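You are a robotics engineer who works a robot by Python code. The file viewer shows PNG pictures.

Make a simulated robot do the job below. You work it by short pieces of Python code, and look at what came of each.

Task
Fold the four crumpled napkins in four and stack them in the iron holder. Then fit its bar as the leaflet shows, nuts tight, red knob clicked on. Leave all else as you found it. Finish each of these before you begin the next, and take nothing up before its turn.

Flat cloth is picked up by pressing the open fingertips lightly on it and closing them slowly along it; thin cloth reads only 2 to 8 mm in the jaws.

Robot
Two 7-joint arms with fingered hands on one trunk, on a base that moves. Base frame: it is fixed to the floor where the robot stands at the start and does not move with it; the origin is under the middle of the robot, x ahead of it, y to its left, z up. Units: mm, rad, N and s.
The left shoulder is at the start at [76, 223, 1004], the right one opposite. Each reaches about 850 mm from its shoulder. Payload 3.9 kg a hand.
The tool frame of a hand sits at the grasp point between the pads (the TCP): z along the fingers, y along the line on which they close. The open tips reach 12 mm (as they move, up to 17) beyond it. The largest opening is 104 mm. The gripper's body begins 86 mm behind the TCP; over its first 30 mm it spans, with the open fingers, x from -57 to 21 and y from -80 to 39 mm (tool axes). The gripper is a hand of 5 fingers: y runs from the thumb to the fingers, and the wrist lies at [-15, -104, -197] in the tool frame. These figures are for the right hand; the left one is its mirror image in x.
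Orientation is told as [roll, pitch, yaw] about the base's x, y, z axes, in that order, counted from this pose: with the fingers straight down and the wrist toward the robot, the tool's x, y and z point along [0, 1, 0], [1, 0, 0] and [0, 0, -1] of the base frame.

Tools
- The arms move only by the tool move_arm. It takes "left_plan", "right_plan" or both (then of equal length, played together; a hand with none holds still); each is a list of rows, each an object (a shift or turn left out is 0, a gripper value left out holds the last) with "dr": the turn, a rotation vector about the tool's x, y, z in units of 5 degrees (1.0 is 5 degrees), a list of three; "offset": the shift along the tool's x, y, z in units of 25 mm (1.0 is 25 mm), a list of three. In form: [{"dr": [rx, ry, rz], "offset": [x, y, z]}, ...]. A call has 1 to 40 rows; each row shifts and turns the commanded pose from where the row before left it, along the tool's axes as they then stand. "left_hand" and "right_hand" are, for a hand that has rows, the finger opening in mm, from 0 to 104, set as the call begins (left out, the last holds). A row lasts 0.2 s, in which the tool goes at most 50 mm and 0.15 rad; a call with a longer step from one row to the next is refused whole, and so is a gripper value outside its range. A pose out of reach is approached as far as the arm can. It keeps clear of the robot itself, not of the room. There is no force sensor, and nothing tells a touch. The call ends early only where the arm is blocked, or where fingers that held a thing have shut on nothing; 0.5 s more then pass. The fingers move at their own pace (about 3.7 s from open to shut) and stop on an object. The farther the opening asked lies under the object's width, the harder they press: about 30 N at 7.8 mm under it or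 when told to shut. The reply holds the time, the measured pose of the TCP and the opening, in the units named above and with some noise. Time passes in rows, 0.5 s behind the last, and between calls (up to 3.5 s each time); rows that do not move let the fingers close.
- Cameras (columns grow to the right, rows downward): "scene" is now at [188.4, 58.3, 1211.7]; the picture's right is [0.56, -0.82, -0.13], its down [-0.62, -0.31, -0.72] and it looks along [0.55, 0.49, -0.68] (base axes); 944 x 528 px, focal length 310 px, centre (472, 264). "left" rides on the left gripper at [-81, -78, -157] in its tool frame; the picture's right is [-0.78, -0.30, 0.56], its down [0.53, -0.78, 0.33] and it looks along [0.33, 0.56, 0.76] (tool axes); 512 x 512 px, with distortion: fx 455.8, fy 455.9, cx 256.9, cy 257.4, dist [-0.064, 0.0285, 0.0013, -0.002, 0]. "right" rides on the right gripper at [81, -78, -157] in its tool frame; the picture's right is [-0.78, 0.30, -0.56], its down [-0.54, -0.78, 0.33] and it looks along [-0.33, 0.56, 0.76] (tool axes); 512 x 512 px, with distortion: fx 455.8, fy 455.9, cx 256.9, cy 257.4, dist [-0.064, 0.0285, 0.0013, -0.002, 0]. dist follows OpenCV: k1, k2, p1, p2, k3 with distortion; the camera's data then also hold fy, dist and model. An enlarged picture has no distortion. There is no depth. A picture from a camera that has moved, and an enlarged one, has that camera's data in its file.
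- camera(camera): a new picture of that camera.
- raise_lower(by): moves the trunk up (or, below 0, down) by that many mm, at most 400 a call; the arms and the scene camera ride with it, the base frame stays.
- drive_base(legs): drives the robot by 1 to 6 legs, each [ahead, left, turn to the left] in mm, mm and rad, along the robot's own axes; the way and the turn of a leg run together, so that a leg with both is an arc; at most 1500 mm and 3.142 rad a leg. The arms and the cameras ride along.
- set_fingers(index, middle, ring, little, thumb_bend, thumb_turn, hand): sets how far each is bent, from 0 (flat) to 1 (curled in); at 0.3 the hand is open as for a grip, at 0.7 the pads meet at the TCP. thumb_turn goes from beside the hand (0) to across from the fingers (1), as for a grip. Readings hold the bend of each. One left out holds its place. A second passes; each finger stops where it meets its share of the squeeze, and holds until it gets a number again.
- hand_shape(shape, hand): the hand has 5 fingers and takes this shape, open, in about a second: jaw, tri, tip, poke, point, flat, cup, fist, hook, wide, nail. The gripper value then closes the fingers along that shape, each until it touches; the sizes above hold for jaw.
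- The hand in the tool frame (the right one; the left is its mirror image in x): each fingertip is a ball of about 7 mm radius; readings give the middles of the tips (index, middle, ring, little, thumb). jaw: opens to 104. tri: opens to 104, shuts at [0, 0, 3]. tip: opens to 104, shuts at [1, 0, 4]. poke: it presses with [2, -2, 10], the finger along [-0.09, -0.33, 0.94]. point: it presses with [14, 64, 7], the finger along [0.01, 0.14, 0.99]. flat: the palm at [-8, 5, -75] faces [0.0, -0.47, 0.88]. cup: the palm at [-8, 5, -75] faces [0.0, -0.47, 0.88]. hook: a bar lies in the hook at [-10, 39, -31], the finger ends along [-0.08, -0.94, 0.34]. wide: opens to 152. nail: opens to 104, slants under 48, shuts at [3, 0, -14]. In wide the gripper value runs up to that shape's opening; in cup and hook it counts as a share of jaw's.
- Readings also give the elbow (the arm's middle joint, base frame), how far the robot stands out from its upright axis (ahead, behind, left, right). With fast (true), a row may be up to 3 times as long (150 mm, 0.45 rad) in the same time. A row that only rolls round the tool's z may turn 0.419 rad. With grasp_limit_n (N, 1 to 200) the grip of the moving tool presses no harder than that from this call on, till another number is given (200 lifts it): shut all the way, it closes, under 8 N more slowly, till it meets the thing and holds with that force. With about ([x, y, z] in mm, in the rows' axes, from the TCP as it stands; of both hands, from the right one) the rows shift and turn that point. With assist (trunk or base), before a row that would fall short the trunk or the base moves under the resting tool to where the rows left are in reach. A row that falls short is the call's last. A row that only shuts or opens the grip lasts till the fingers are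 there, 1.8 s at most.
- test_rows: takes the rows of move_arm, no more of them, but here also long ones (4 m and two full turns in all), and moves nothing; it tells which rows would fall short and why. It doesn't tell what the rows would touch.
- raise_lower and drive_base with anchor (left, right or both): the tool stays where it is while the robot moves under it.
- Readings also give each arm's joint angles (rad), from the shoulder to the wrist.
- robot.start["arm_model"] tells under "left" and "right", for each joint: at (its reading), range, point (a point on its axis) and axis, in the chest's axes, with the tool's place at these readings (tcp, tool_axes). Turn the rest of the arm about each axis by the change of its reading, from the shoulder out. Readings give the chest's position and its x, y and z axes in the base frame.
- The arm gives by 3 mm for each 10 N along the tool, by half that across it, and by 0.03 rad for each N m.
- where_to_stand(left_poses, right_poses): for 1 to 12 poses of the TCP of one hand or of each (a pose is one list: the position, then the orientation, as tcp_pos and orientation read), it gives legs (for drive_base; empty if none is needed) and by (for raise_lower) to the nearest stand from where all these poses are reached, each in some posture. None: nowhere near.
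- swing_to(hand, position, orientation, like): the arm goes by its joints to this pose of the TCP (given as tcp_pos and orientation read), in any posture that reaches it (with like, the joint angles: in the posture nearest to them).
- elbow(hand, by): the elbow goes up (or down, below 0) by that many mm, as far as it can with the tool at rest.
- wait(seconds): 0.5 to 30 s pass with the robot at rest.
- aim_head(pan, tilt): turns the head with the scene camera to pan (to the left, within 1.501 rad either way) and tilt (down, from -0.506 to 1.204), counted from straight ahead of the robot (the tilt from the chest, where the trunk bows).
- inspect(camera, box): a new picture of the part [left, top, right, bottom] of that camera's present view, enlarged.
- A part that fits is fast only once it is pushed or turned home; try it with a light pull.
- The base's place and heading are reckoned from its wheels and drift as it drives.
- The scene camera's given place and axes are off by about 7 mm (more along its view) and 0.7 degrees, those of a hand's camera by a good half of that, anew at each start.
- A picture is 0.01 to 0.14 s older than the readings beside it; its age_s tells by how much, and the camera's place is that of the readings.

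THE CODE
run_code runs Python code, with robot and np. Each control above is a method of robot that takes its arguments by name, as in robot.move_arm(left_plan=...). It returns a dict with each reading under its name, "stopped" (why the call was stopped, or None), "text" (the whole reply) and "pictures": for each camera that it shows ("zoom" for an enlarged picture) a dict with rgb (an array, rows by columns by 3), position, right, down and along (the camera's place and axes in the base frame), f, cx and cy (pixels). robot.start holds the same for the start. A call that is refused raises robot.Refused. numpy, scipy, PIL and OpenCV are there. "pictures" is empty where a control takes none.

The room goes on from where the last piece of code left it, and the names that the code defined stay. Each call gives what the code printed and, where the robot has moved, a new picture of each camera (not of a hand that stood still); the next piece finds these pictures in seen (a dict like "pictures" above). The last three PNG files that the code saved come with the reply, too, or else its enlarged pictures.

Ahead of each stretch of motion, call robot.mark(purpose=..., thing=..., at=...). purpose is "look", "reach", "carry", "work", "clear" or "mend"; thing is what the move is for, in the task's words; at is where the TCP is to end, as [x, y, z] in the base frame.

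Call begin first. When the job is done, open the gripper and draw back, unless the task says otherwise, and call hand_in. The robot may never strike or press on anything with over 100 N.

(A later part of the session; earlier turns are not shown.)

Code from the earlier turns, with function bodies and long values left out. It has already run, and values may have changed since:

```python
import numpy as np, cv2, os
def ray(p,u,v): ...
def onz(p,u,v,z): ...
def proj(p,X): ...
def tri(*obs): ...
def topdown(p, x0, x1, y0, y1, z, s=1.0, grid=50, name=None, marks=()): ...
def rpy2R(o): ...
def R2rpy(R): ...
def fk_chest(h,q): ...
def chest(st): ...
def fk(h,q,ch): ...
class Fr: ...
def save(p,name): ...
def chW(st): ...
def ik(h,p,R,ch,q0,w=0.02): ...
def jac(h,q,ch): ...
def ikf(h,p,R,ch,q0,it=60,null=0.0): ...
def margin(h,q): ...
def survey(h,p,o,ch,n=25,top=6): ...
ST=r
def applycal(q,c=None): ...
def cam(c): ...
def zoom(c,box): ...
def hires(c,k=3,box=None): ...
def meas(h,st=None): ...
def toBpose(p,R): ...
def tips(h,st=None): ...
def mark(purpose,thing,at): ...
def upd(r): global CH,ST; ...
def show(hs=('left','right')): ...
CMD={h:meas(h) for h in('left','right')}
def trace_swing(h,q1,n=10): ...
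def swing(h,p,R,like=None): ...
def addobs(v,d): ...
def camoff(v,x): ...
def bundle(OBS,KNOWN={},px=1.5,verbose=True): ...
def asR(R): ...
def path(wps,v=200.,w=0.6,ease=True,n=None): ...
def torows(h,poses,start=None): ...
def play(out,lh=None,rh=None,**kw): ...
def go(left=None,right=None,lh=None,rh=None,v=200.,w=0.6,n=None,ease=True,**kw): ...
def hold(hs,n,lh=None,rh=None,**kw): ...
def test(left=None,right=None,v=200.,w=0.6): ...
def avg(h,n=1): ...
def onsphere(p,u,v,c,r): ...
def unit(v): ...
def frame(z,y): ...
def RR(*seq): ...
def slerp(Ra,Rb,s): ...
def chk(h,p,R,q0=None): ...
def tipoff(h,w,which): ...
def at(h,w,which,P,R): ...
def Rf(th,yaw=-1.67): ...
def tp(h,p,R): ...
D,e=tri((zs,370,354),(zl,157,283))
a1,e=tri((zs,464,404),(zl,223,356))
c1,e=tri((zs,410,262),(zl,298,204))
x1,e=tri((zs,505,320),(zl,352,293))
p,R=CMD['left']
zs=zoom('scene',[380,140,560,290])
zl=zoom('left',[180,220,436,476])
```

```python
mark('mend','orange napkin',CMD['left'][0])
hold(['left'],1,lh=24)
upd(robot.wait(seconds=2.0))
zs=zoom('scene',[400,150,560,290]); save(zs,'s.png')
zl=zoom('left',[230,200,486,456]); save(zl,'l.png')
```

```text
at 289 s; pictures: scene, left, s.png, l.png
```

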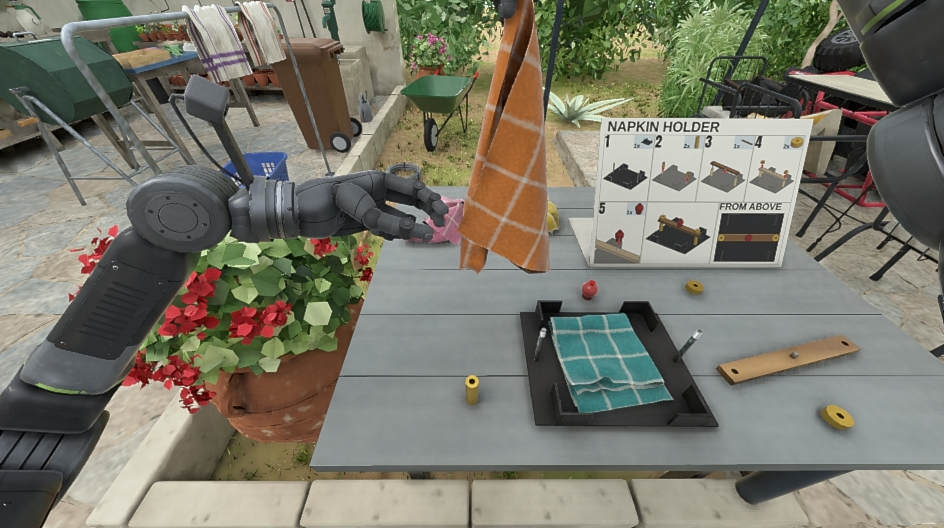

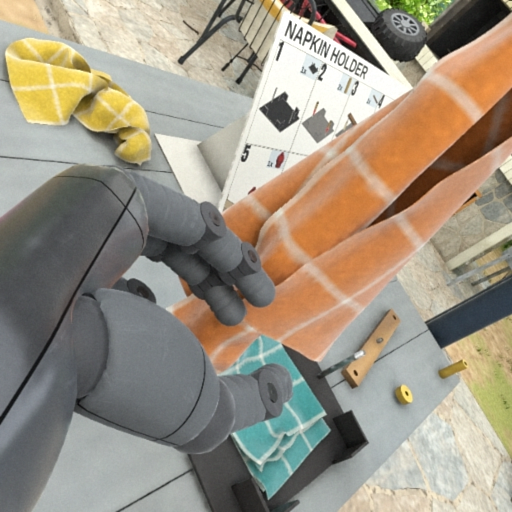

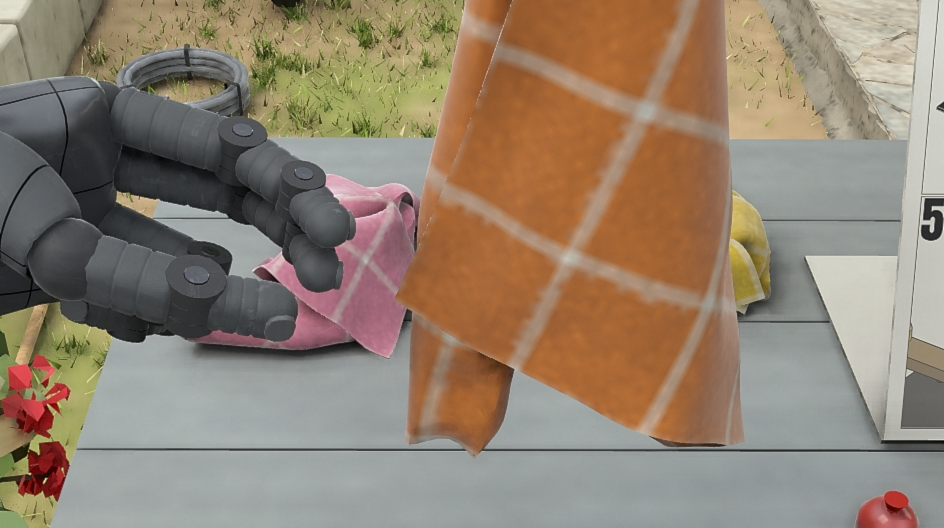

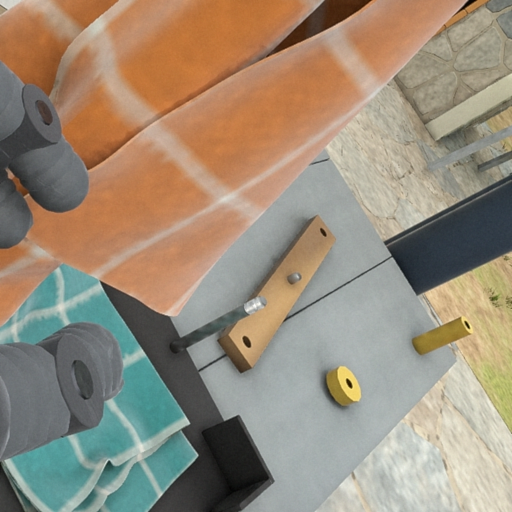

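```python
print(proj(zs,np.array([D,c1,a1,x1])).round())
for nm,a,b in [('c1',(442,190),(158,122)),('a1',(515,368),(97,275)),('x1',(568,260),(226,197)),('c2',(497,50),(330,36)),('B2',(430,178),(100,60))]:
    X,e=tri((zs,*a),(zl,*b)); print(nm,X.round(1),e); globals()[nm+'n']=X
print(onsphere(zs,396,298,a1n,46.5))
```

```text
[[378. 302.]
 [429. 183.]
 [499. 367.]
 [552. 258.]]
c1 [ 496.    -4.5 1074.4] [1.3, 1.3]
a1 [ 475.9  -28.  1018.5] [0.6, 0.6]
x1 [ 476.6  -42.5 1061.1] [0.4, 0.4]
c2 [ 492.5  -19.2 1119.4] [0.0, 0.0]
B2 [ 517.1   -1.1 1068.4] [3.1, 3.1]
[array([ 477.948,   10.024, 1045.169]), array([ 497.956,   10.994, 1030.868])]
at 289 s; pictures: none, as the robot has not moved
```

```python
D=np.array([497.,11.5,1031.]); eA=unit(a1n-D); eC=unit(c1n-D); n=unit(np.cross(eC,eA)); print(eA,eC,n)
f=unit(np.array([-.1,-.97,-.2])); RD=frame(f,unit(np.array([.99,-.1,-.05])))
Pf=D+16*eA+17*eC+10.5*n
a0=at('left',24,'f',Pf-35*eA,RD); a1_=at('left',24,'f',Pf,RD); print(a0[0],a1_[0],CMD['left'][0])
mark('reach','orange napkin',a1_[0])
go(left=[a0,a1_],v=70)
zs=zoom('scene',[400,150,560,290]); save(zs,'s.png')
zl=zoom('left',[180,220,436,476]); save(zl,'l.png')
```

```text
[-0.455 -0.849 -0.269] [-0.021 -0.346  0.938] [ 0.891 -0.433 -0.14 ]
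[ 496.312   22.643 1052.269] [ 480.401   -7.074 1042.849] [ 471.386   42.369 1059.754]
at 291 s; pictures: scene, left, s.png, l.png
```

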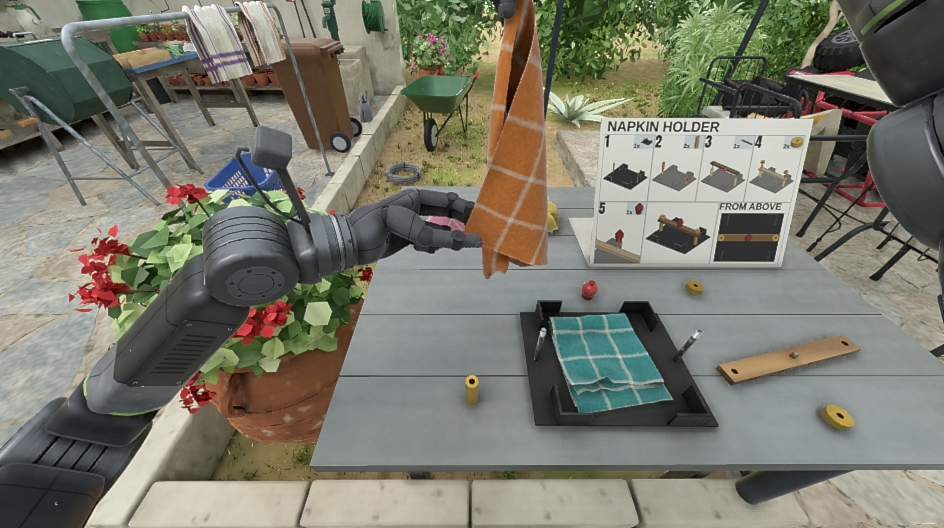

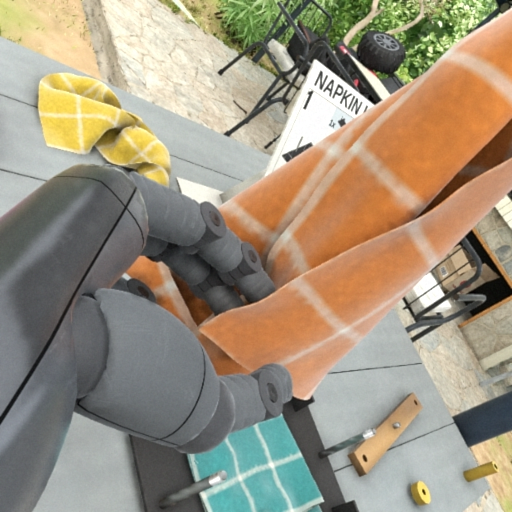

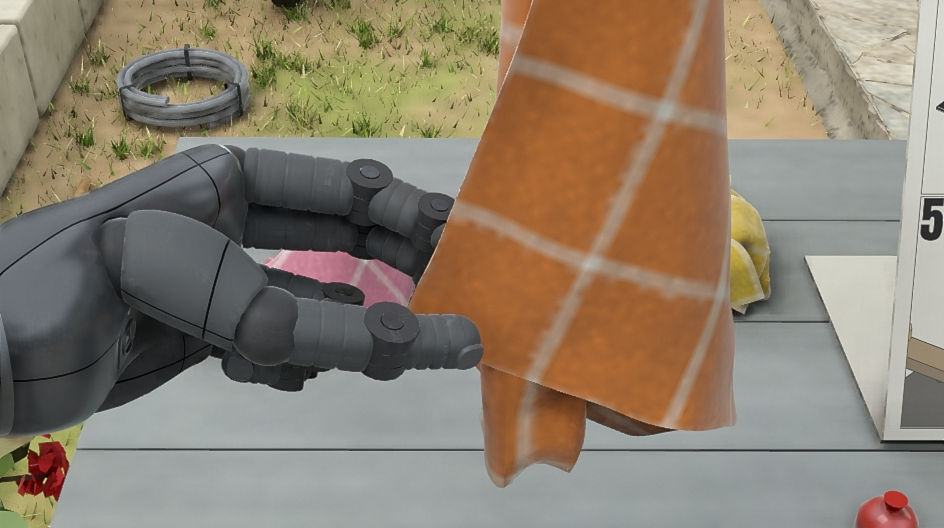

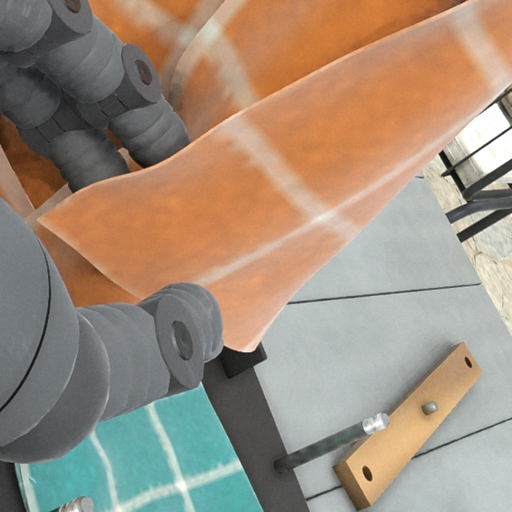

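```python
p,R=CMD['left']
go(left=[(p+R@np.array([0,13,-1]),R)],lh=0,n=3,grasp_limit_n=12)
hold(['left'],2)
print(ST['left_width'])
zl=zoom('left',[180,220,436,476]); save(zl,'l0.png')
p,R=CMD['left']
mark('work','orange napkin',p+[-10,50,15])
go(left=[(p+[-10,50,15],R)],v=100)
print(ST['left_width'])
zs=zoom('scene',[380,140,560,290]); save(zs,'s.png')
zl=zoom('left',[180,220,436,476]); save(zl,'l.png')
```

```text
0.0
0.0
at 296 s; pictures: scene, left, l0.png, s.png, l.png
```

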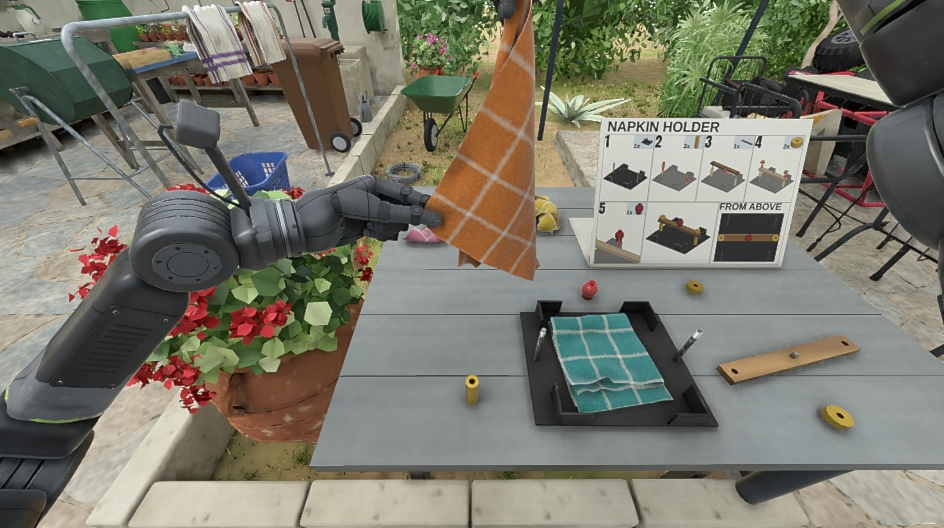

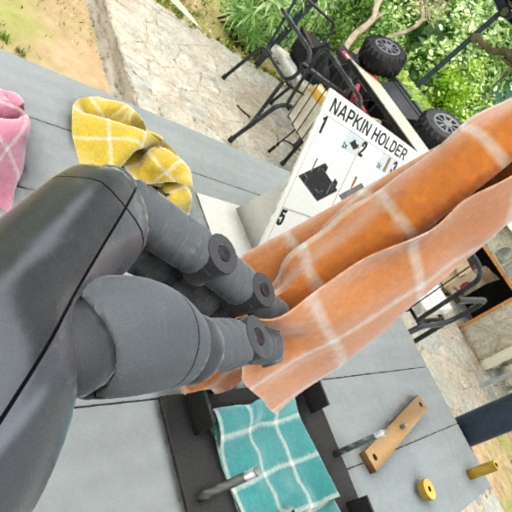

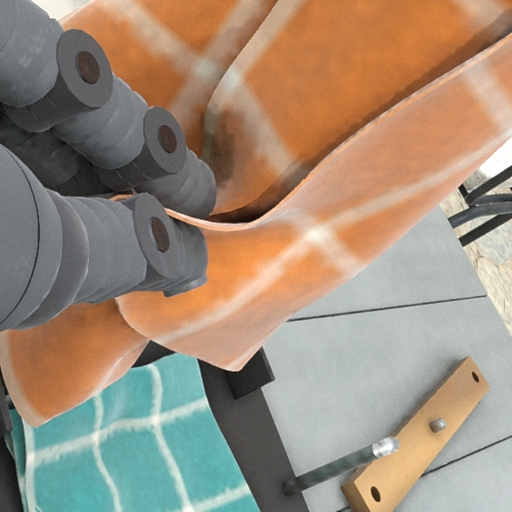

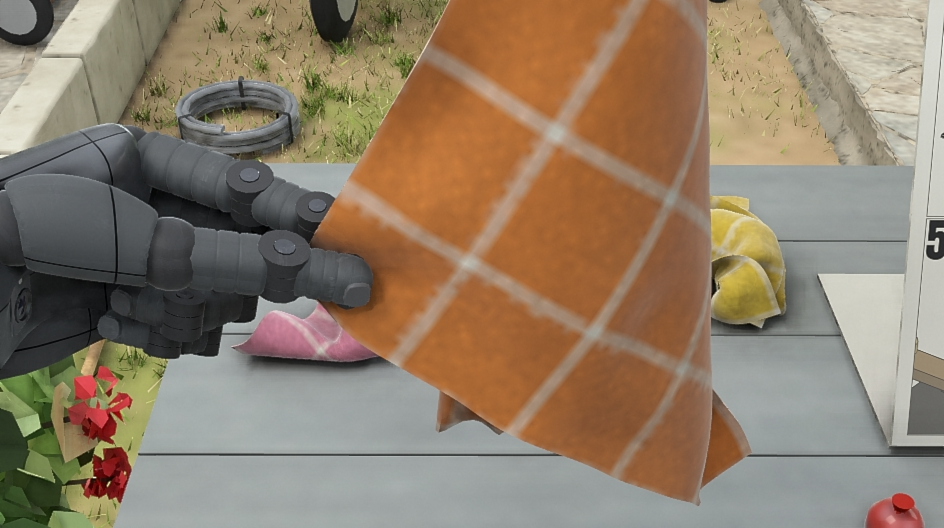

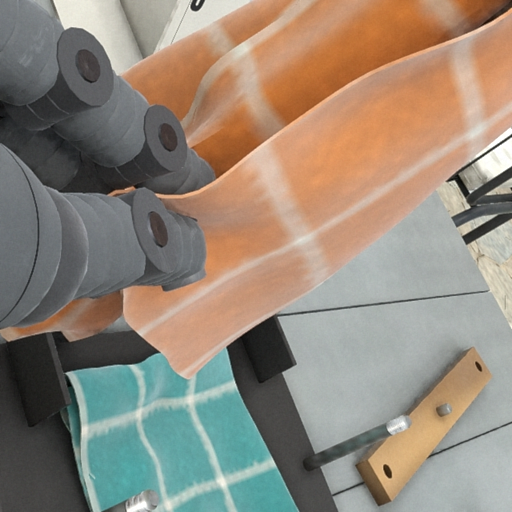

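```python
RLs=RR('x',-.18,'y',-.25); RRs=RR('x',.18,'y',-.25)
wl=[((500,160,1090),slerp(CMD['left'][1],RLs,.5)),((520,258,1145),RLs)]
wr=[((530,-20,1215),slerp(CMD['right'][1],RRs,.5)),((520,10,1145),RRs)]
q=None
for p,R in wl: q=chk('left',p,R,q)
test(left=wl,right=wr)
mark('work','orange napkin',(520,258,1145))
go(left=wl,right=wr,v=150,w=.55)
show()
zs=zoom('scene',[180,60,560,380]); save(zs,'s.png')
```

```text
left [ 500  160 1090] [ 1.56  1.04 -0.74  2.    1.53 -1.21  1.19] e 0.0 0.000 m 0.51 elb [ 237.  499. 1026.] wr [ 385.  309. 1211.]
left [ 520  258 1145] [ 2.11  1.05 -1.14  1.84  1.42 -1.5   0.84] e 0.0 0.000 m 0.51 elb [ 226.  497. 1117.] wr [ 371.  308. 1305.]
14 rows: every row is in reach
left fingertips at the last pose, as now bent (base frame): [[530.0, 1046.0, 1143.0], [522.0, 1064.0, 1140.0], [496.0, 1088.0, 1203.0], [492.0, 1100.0, 1204.0], [519.0, 1052.0, 1141.0]]
right fingertips at the last pose, as now bent (base frame): [[565.0, 822.0, 1144.0], [571.0, 801.0, 1139.0], [555.0, 773.0, 1203.0], [556.0, 761.0, 1204.0], [562.0, 810.0, 1140.0]]
left p [ 519.5  258.5 1145.5] rpy [-0.183 -0.253  0.001] err [-0.5  0.5  0.5] [-0.003 -0.003  0.   ] w 0.0 q [ 1.83  0.93 -0.74  1.85  1.27 -1.7   0.8 ] elb [ 266.  478. 1077.]
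right p [ 521.3   11.1 1146.1] rpy [ 0.176 -0.248  0.001] err [1.3 1.1 1.1] [-0.004  0.002  0.   ] w 0.0 q [ 2.66  0.36 -1.84  1.7   1.58 -1.17  1.44] elb [ 255. -319. 1290.]
at 302 s; pictures: scene, right, left, s.png
```

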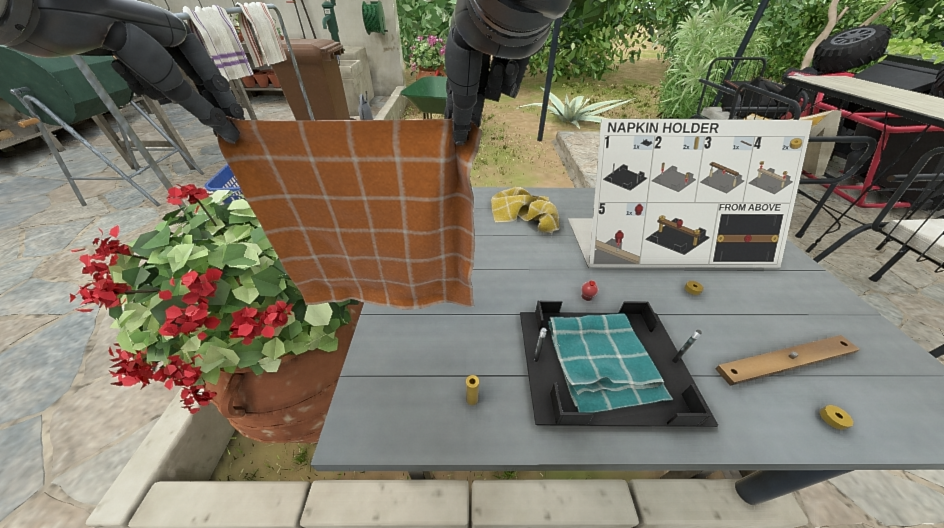

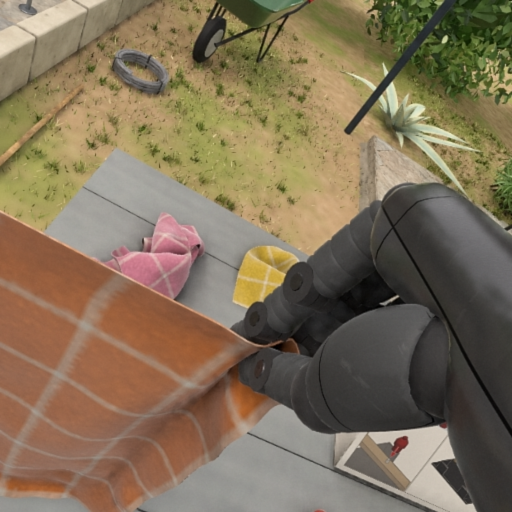

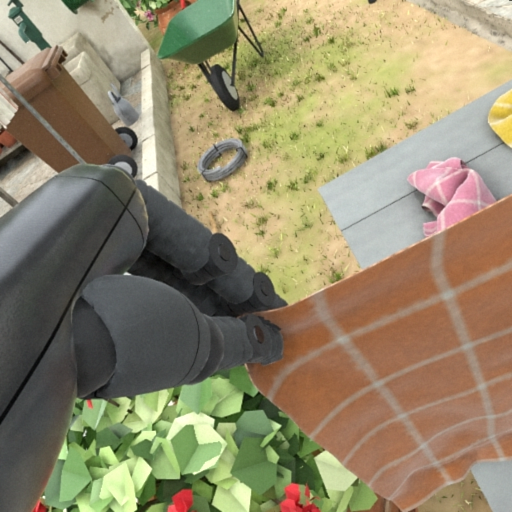

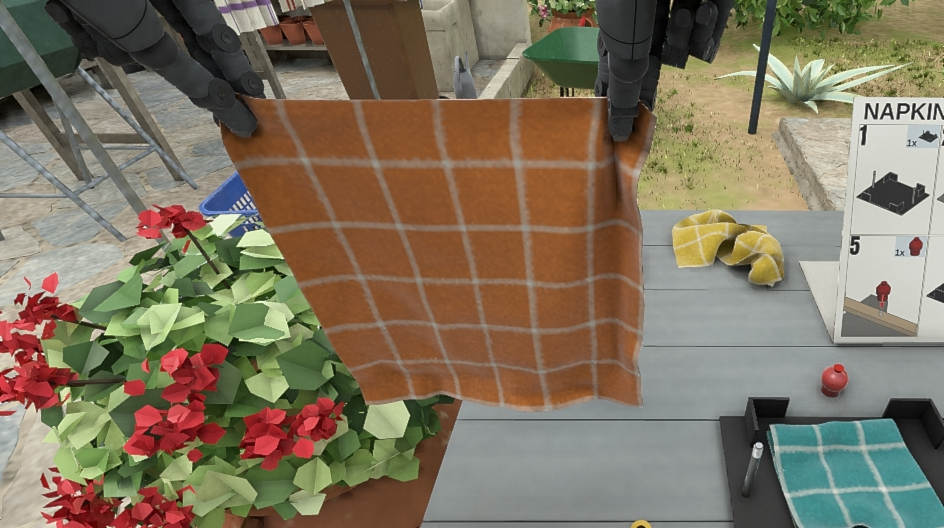

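```python
def onx(p,u,v,x):
    o,d=ray(p,u,v); return o+d*(x-o[0])/d[0]
pl=cam('left'); pr=cam('right')
for nm,uv in [('BL',(366,404)),('BR',(641,405)),('BM',(500,405)),('TLs',(282,100)),('TRs',(597,99)),('TR',(655,112)),('TL',(220,120)),('L1',(240,165)),('R1',(642,168)),('L3',(301,287)),('R3',(643,283))]:
    print(nm,onx(zs,*uv,520).round(1))
print(tri((zs,366,404),(pl,402,511)))
print(tri((zs,282,100),(pl,322,297)),tri((zs,357,100),(pl,437,235)),tri((zs,515,99),(pr,113,280)))
print(tri((zs,378,327),(pl,425,458)))
```

```text
BL [520.  276.1 857.1]
BR [520.   -5.3 858.9]
BM [520.  139.  857.2]
TLs [ 520.   225.7 1152.8]
TRs [ 520.    24.8 1155. ]
TR [ 520.   -12.2 1147.3]
TL [ 520.   272.1 1140.1]
L1 [ 520.   274.7 1109.6]
R1 [ 520.    -4.2 1109.8]
L3 [ 520.   278.1 1005. ]
R3 [ 520.    -5.8 1011.9]
(array([514.853, 270.589, 864.082]), [1.0, 1.0])
(array([ 517.319,  224.468, 1153.359]), [0.5, 0.5]) (array([ 517.41 ,  176.207, 1154.166]), [0.2, 0.2]) (array([ 510.614,   75.532, 1157.279]), [0.8, 0.8])
(array([513.432, 226.201, 966.184]), [1.6, 1.6])
at 303 s; pictures: none, as the robot has not moved
```

```python
yl,yr=213.5,-33.5
def both(x,z,pit,roll=.18,dy=0): return ((x,yl+dy,z),RR('x',-roll,'y',pit)),((x,yr+dy,z),RR('x',roll,'y',pit))
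W=[both(528,1100,-.22),both(562,1062,-.2),both(630,1005,-.22),both(712,938,-.3)]
wl=[w[0] for w in W]; wr=[w[1] for w in W]
test(left=wl,right=wr,v=110)
mark('work','orange napkin',wl[-1][0])
go(left=wl,right=wr,v=110)
show()
zs=zoom('scene',[300,170,580,370]); save(zs,'s.png')
topdown(zs,480,800,-130,280,802,2,50,'t.png');
```

```text
16 rows: every row is in reach
left fingertips at the last pose, as now bent (base frame): [[727.0, 1036.0, 937.0], [718.0, 1055.0, 934.0], [690.0, 1079.0, 995.0], [686.0, 1091.0, 996.0], [717.0, 1044.0, 934.0]]
right fingertips at the last pose, as now bent (base frame): [[763.0, 814.0, 937.0], [767.0, 794.0, 932.0], [749.0, 765.0, 995.0], [750.0, 752.0, 996.0], [759.0, 803.0, 933.0]]
left p [711.7 214.1 937.5] rpy [-0.182 -0.297  0.001] err [-0.3  0.6 -0.5] [-0.002  0.003  0.   ] w 0.0 q [ 1.46  0.69 -0.96  1.46  0.85 -1.1   0.71] elb [317. 418. 983.]
right p [713.  -32.2 938.3] rpy [ 0.175 -0.293  0.003] err [1.  1.3 0.3] [-0.005  0.007  0.002] w 0.0 q [ 2.15  0.3  -2.08  1.35  1.11 -0.74  1.46] elb [ 356. -302. 1162.]
at 307 s; pictures: scene, right, left, s.png, t.png
```

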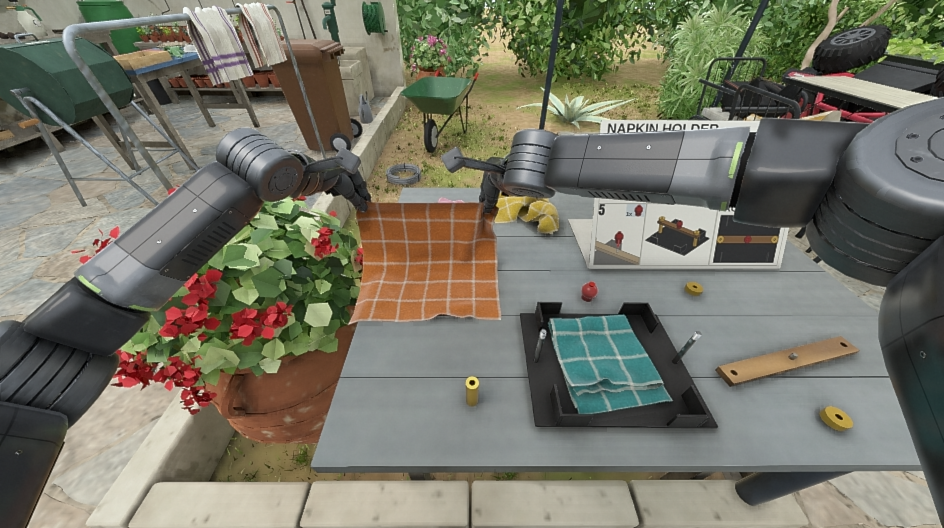

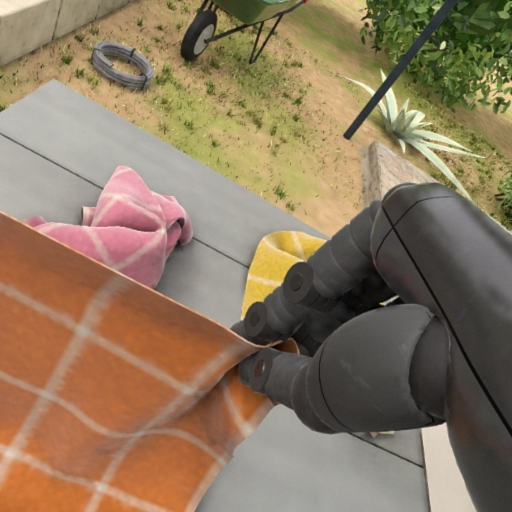

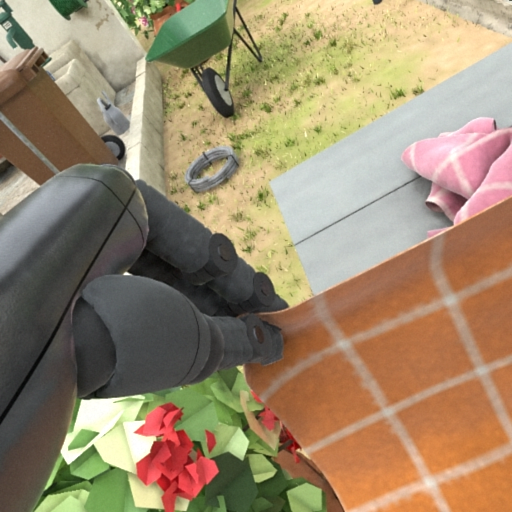

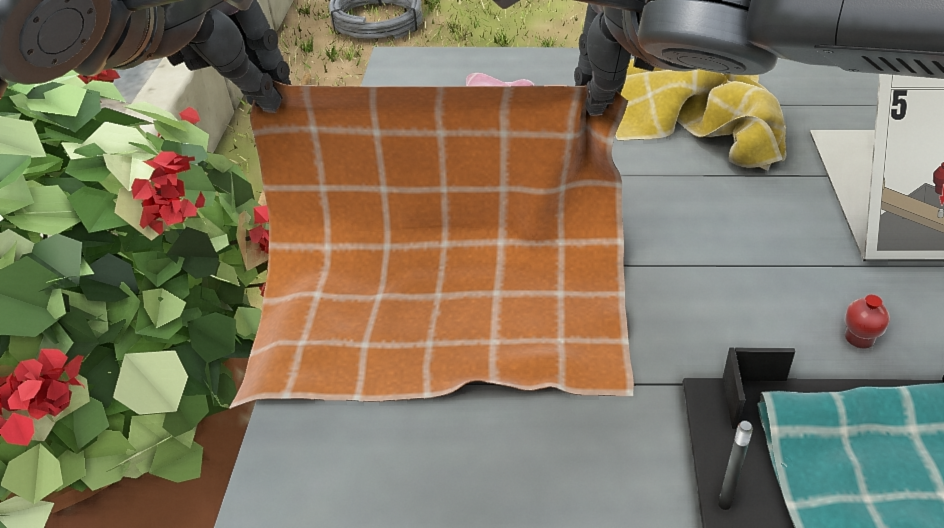

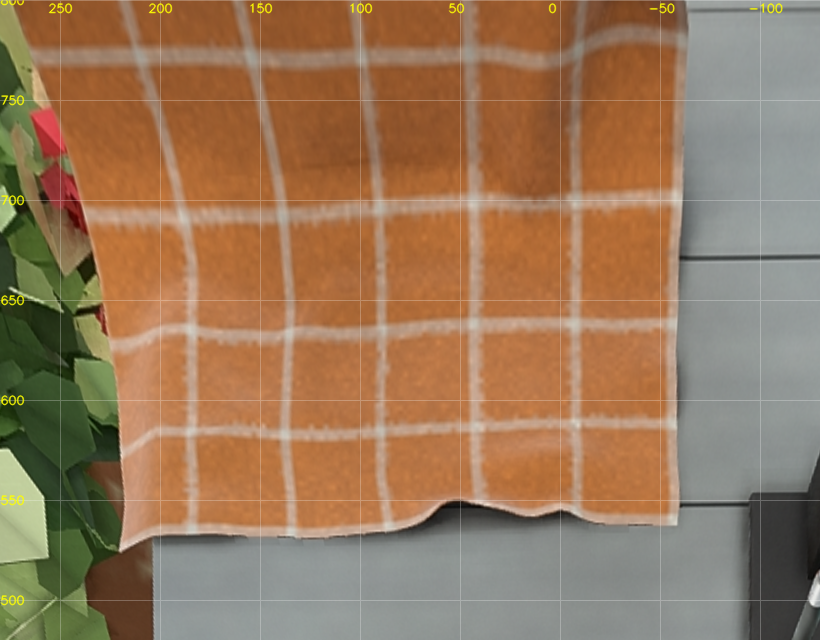

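```python
def both2(x,z,pit,dy,dx=2.5,roll=.18): return ((x-dx,yl+dy,z),RR('x',-roll,'y',pit)),((x+dx,yr+dy,z),RR('x',roll,'y',pit))
W=[both2(645,908,-.38,3),both2(588,860,-.42,6),both2(550,823,-.42,7)]
wl=[w[0] for w in W]; wr=[w[1] for w in W]
test(left=wl,right=wr,v=100)
mark('work','orange napkin',wl[-1][0])
go(left=wl,right=wr,v=100)
show()
zs=zoom('scene',[300,220,560,380]); save(zs,'s.png')
topdown(zs,480,760,-130,280,805,2,50,'t.png');
```

```text
12 rows: every row is in reach
left fingertips at the last pose, as now bent (base frame): [[564.0, 1015.0, 823.0], [556.0, 1032.0, 819.0], [521.0, 1055.0, 877.0], [516.0, 1066.0, 877.0], [555.0, 1021.0, 819.0]]
right fingertips at the last pose, as now bent (base frame): [[605.0, 792.0, 822.0], [610.0, 772.0, 818.0], [584.0, 742.0, 877.0], [585.0, 729.0, 878.0], [601.0, 781.0, 818.0]]
left p [547.3 221.7 823.8] rpy [-0.178 -0.417 -0.004] err [-0.2  1.2  0.8] [ 0.002  0.003 -0.003] w 0.0 q [ 0.95  1.09 -0.95  2.18  0.36 -0.96  1.22] elb [183. 507. 935.]
right p [552.9 -25.2 823.1] rpy [ 0.18  -0.421 -0.002] err [0.4 1.3 0.1] [-0.    -0.001 -0.002] w 0.0 q [ 1.98  0.41 -2.14  2.05  0.35 -1.22  2.17] elb [ 360. -339. 1107.]
at 310 s; pictures: scene, right, left, s.png, t.png
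```

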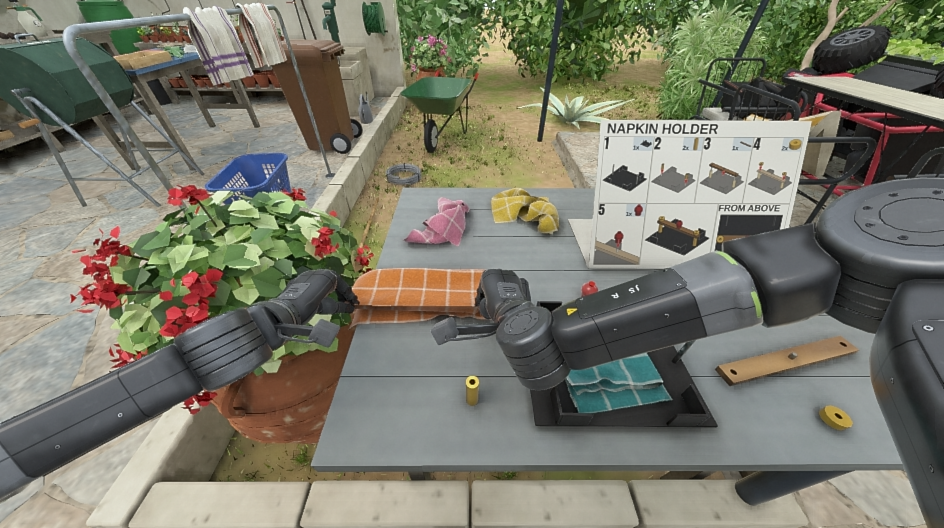

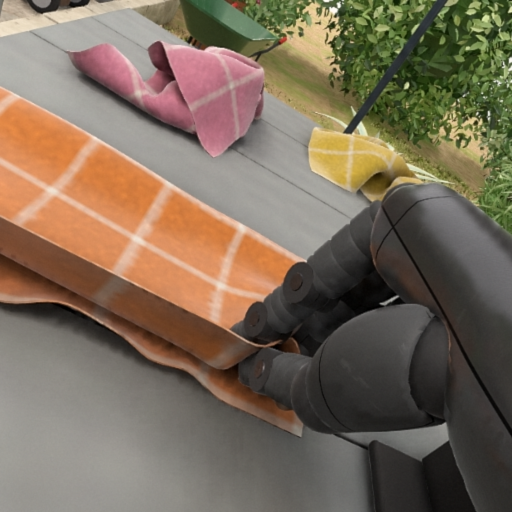

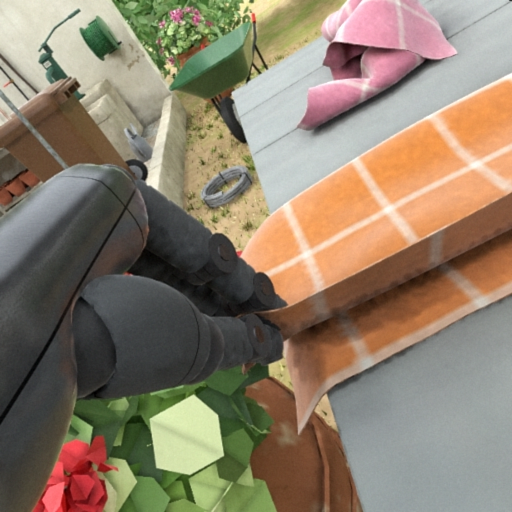

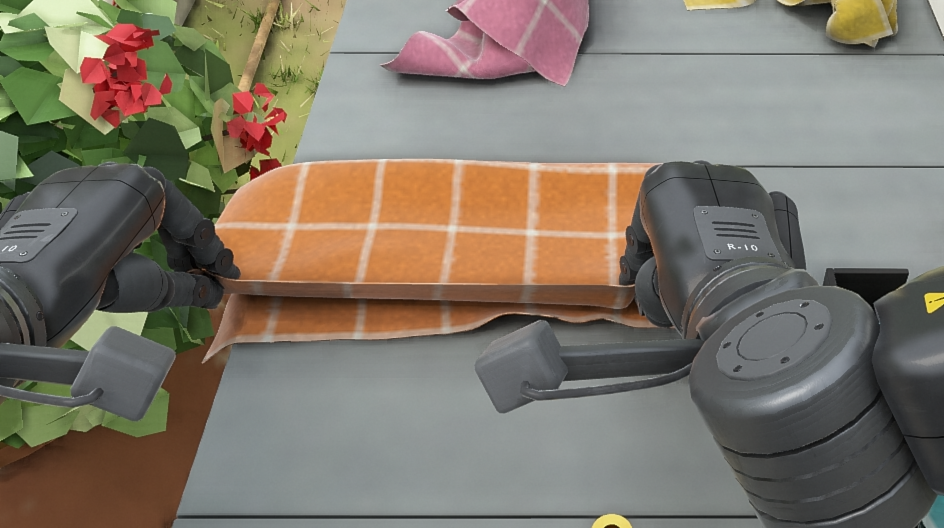

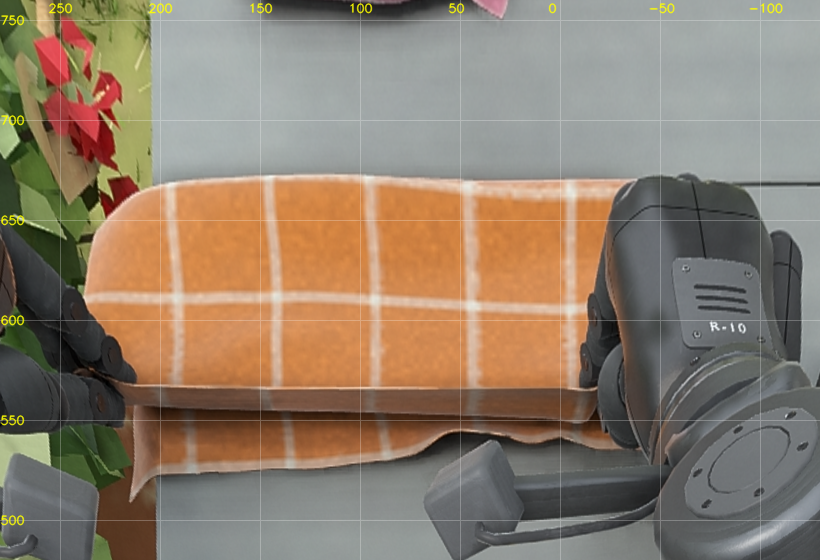

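```python
pl_,Rl_=CMD['left']; pr_,Rr_=CMD['right']
go(left=[(pl_+[-9,0,0],Rl_)],right=[(pr_+[-3,0,0],Rr_)],n=2)
mark('clear','orange napkin',(520,260,900))
hold(['left','right'],1,lh=22,rh=22)
pl_,Rl_=CMD['left']; pr_,Rr_=CMD['right']
Rsc=RR('z',-1.67,'y',-.3,'x',-.62)
go(left=[(pl_+[-14,4,28],Rl_),((545,255,900),slerp(Rl_,Rsc,.25))],right=[(pr_+[-14,-4,28],Rr_),((500,-90,985),RR('x',.4,'y',-.2,'z',.2))],v=[90,200])
show()
zs=zoom('scene',[300,220,560,380]); save(zs,'s.png')
topdown(zs,480,760,-130,280,805,2,50,'t.png');
```

```text
left p [544.9 255.  900.3] rpy [-0.099 -0.532 -0.384] err [-0.1 -0.   0.3] [-0.003  0.002 -0.001] w 23.8 q [ 1.14  1.35 -0.99  2.1   0.97 -0.5   0.62] elb [ 140.  540. 1003.]
right p [501.3 -89.7 985.9] rpy [ 0.401 -0.199  0.198] err [1.3 0.3 0.9] [ 0.001  0.001 -0.002] w 22.7 q [ 2.5   0.87 -2.14  2.14  1.29 -0.63  1.4 ] elb [ 230. -463. 1189.]
at 315 s; pictures: scene, right, left, s.png, t.png
```

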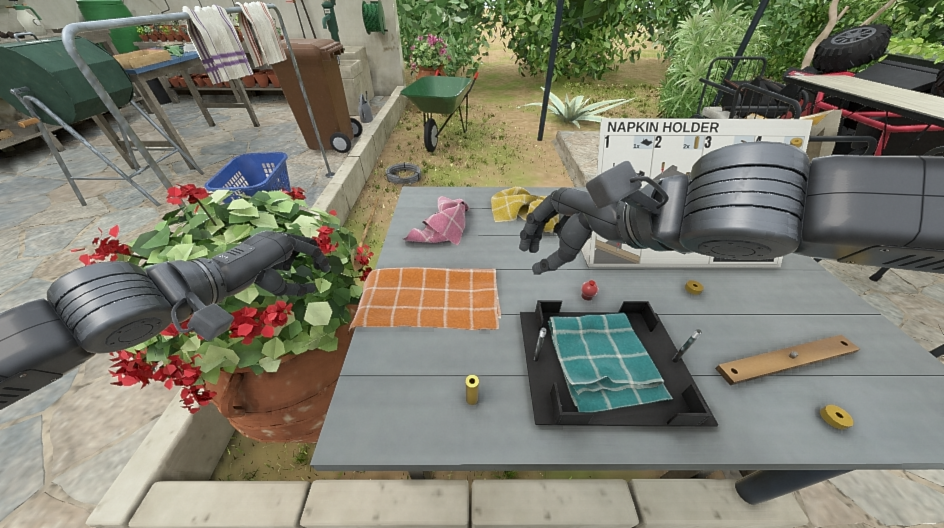

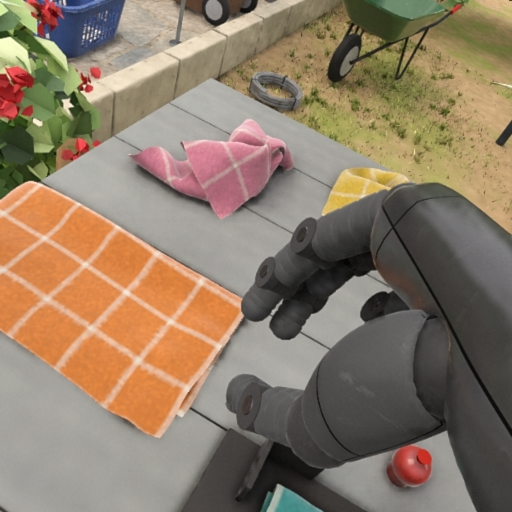

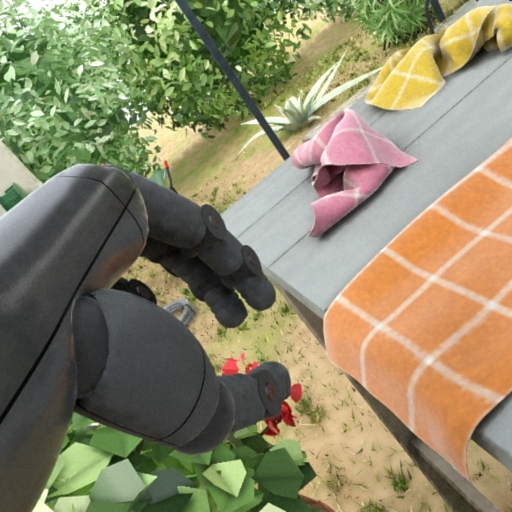

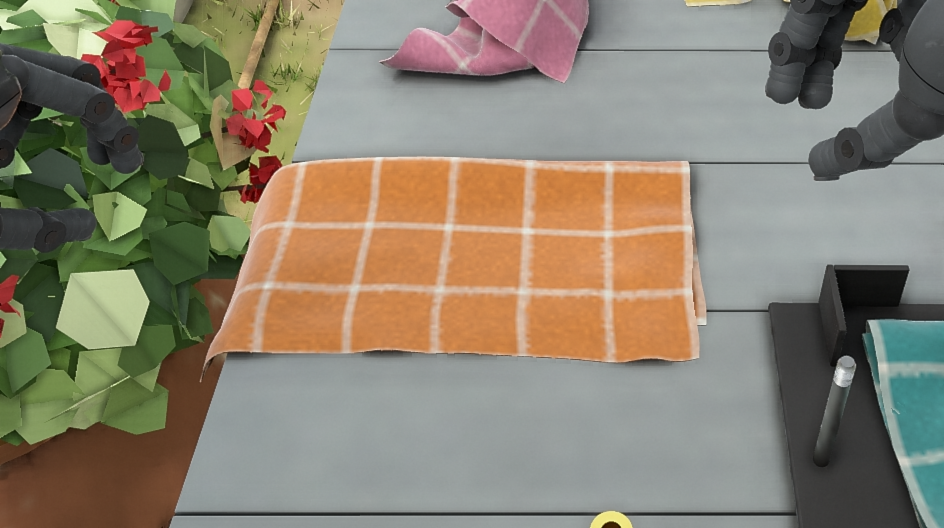

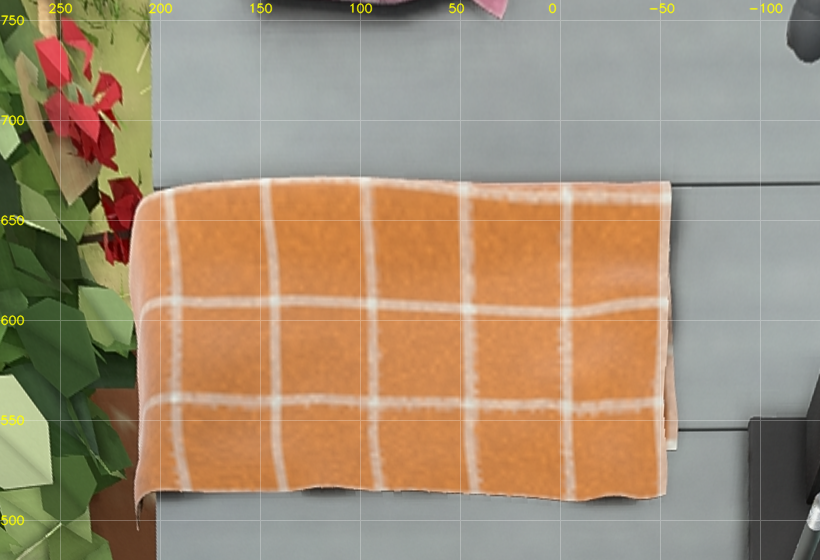

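```python
zs=zoom('scene',[330,255,410,345]); save(zs,'s.png')
zl=zoom('left',[290,280,512,502]); save(zl,'l.png')
```

```text
at 315 s; pictures: s.png, l.png
```

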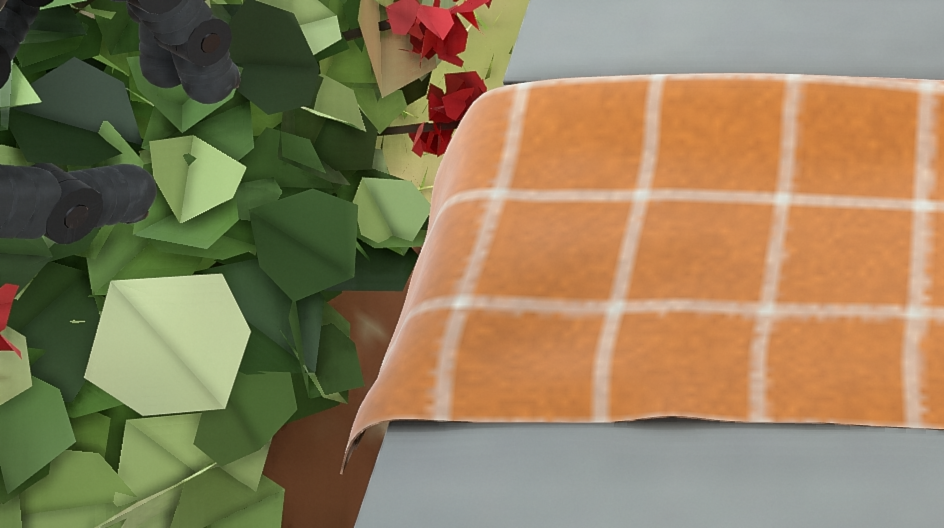

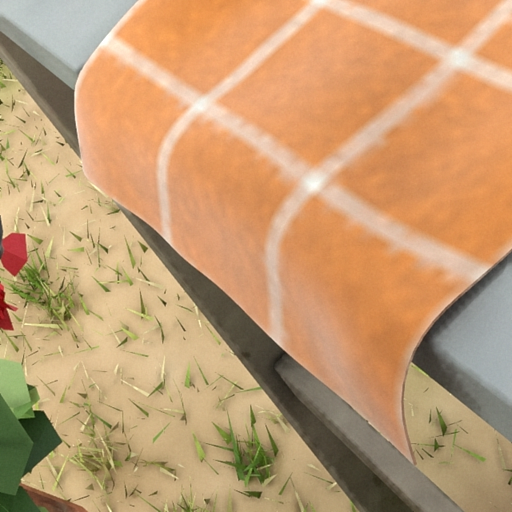

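```python
print(tri((zs,341,473),(zl,415,464)))
print(tri((zs,460,303),(zl,314,182)),tri((zs,497,194),(zl,203,104)),tri((zs,440,420),(zl,490,270)))
def ony(p,u,v,y):
    o,d=ray(p,u,v); return o+d*(y-o[1])/d[1]
for uv in [(415,464),(278,343),(168,240),(85,175)]:
    print([ony(zl,*uv,y).round() for y in (215,220,225,230)])
```

```text
(array([511.915, 222.093, 781.171]), [0.3, 0.3])
(array([559.824, 191.647, 806.895]), [0.7, 0.7]) (array([607.72 , 191.213, 807.083]), [0.5, 0.5]) (array([513.509, 185.859, 806.774]), [0.4, 0.4])
[array([546., 215., 726.]), array([522., 220., 765.]), array([498., 225., 805.]), array([475., 230., 844.])]
[array([611., 215., 712.]), array([578., 220., 753.]), array([545., 225., 795.]), array([512., 230., 836.])]
[array([679., 215., 709.]), array([636., 220., 751.]), array([594., 225., 793.]), array([551., 230., 834.])]
[array([794., 215., 666.]), array([735., 220., 714.]), array([675., 225., 762.]), array([616., 230., 810.])]
at 315 s; pictures: none, as the robot has not moved
```

```python
Rsc=RR('z',-1.67,'y',-.3,'x',-.62)
xm=590
ps=at('left',49,'t',(xm,255,800),Rsc); print(ps[0])
q=ST['left_joint angles']
for s in np.linspace(.2,1,5):
    p=CMD['left'][0]*(1-s)+ps[0]*s; q=chk('left',p,slerp(CMD['left'][1],Rsc,s),q)
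for th,y,z in [(-.62,205,830),(-.3,170,880),(.1,95,903),(.5,10,875),(.82,-50,830)]:
    q=chk('left',(xm,y,z),Rf(th),q)
Rpz=RR('x',.1)
chk('right',(xm,-10,812),Rpz)
```

```text
[585.95  229.958 820.582]
left [553. 250. 884.] [ 1.16  1.33 -1.07  1.96  1.56 -0.33 -0.13] e 0.0 0.000 m 0.55 elb [146. 536. 999.] wr [407. 381. 991.]
left [561. 245. 868.] [ 0.72  1.09 -0.49  1.8   1.87 -0.63 -0.76] e 0.0 0.000 m 0.71 elb [158. 509. 919.] wr [437. 401. 969.]
left [570. 240. 852.] [ 0.67  0.79 -0.19  1.62  1.82 -1.05 -1.05] e 0.0 0.000 m 0.90 elb [189. 453. 849.] wr [472. 416. 950.]
left [578. 235. 836.] [ 0.77  0.66 -0.16  1.41  1.84 -1.32 -1.32] e 0.0 0.000 m 0.69 elb [223. 421. 840.] wr [511. 425. 934.]
left [586. 230. 821.] [ 0.91  0.62 -0.28  1.18  1.91 -1.49 -1.59] e 0.0 0.000 m 0.52 elb [256. 409. 858.] wr [552. 427. 920.]
left [590 205 830] [ 0.96  0.58 -0.32  1.15  1.92 -1.49 -1.52] e 0.0 0.000 m 0.52 elb [270. 398. 862.] wr [566. 405. 926.]
left [590 170 880] [ 1.2   0.67 -0.64  1.37  1.8  -1.38 -1.25] e 0.0 0.000 m 0.62 elb [294. 418. 921.] wr [ 562.  330. 1033.]
left [590  95 903] [ 1.59  0.56 -1.12  1.44  1.63 -1.35 -0.94] e 0.0 0.000 m 0.66 elb [ 346.  381. 1008.] wr [ 555.  184. 1105.]
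left [590  10 875] [ 1.79  0.2  -1.48  1.27  1.48 -1.41 -0.76] e 0.0 0.000 m 0.60 elb [ 385.  268. 1062.] wr [ 546.   14. 1094.]
left [590 -50 830] [ 1.76 -0.19 -1.62  0.89  1.33 -1.53 -0.78] e 0.0 0.000 m 0.21 elb [ 379.  142. 1047.] wr [ 539. -115. 1038.]
right [590 -10 812] [ 1.69  0.37 -1.62  1.62  0.9  -1.25  1.41] e 0.0 0.000 m 0.75 elb [ 372. -325. 1026.] wr [ 486.  -45. 1007.]
at 315 s; pictures: none, as the robot has not moved
```

```python
pL0,RL0=CMD['left']
def Lw(s): return (pL0*(1-s)+(ps[0]+[0,0,15])*s, slerp(RL0,Rsc,s))
mark('work','orange napkin',(xm,-23,809.5))
go(right=[((xm-5,-14,850),Rpz),((xm,-10,817),Rpz)],left=[Lw(.7),Lw(1.)],v=[170,70],lh=49)
go(right=[((xm,-10,809.5),Rpz)],n=2)
print(tips('right')[[0,1,4]].round(1))
go(right=[((xm,-23,809.5),Rpz)],n=3)
print(tips('right')[[0,1,4]].round(1))
mark('clear','orange napkin',(560,-150,960))
go(right=[((xm,-24,835),Rpz),((540,-170,975),RR('x',.45,'y',-.1,'z',.5))],v=[100,200])
show()
zs=zoom('scene',[300,220,560,380]); save(zs,'s.png')
topdown(zs,480,760,-130,280,805,2,50,'t.png');
```

```text
[[609.2   0.1 809.9]
 [609.6 -17.  809.4]
 [572.4  -8.  809.4]]
[[608.9 -10.6 810.1]
 [607.9 -28.8 808.6]
 [572.2 -18.9 809.6]]
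left p [585.3 229.5 836. ] rpy [ 0.363 -0.592 -1.681] err [-0.7 -0.5  0.4] [-0.004  0.002  0.003] w 47.9 q [ 1.11  0.87 -0.82  1.22  2.35 -1.24 -1.7 ] elb [248. 464. 923.]
right p [ 541.2 -169.2  975.1] rpy [ 0.45  -0.099  0.497] err [1.2 0.8 0.1] [-0.     0.001 -0.003] w 23.0 q [ 2.15  1.02 -1.82  1.73  2.09 -0.82  0.22] elb [ 235. -491. 1113.]
at 323 s; pictures: scene, right, left, s.png, t.png
```

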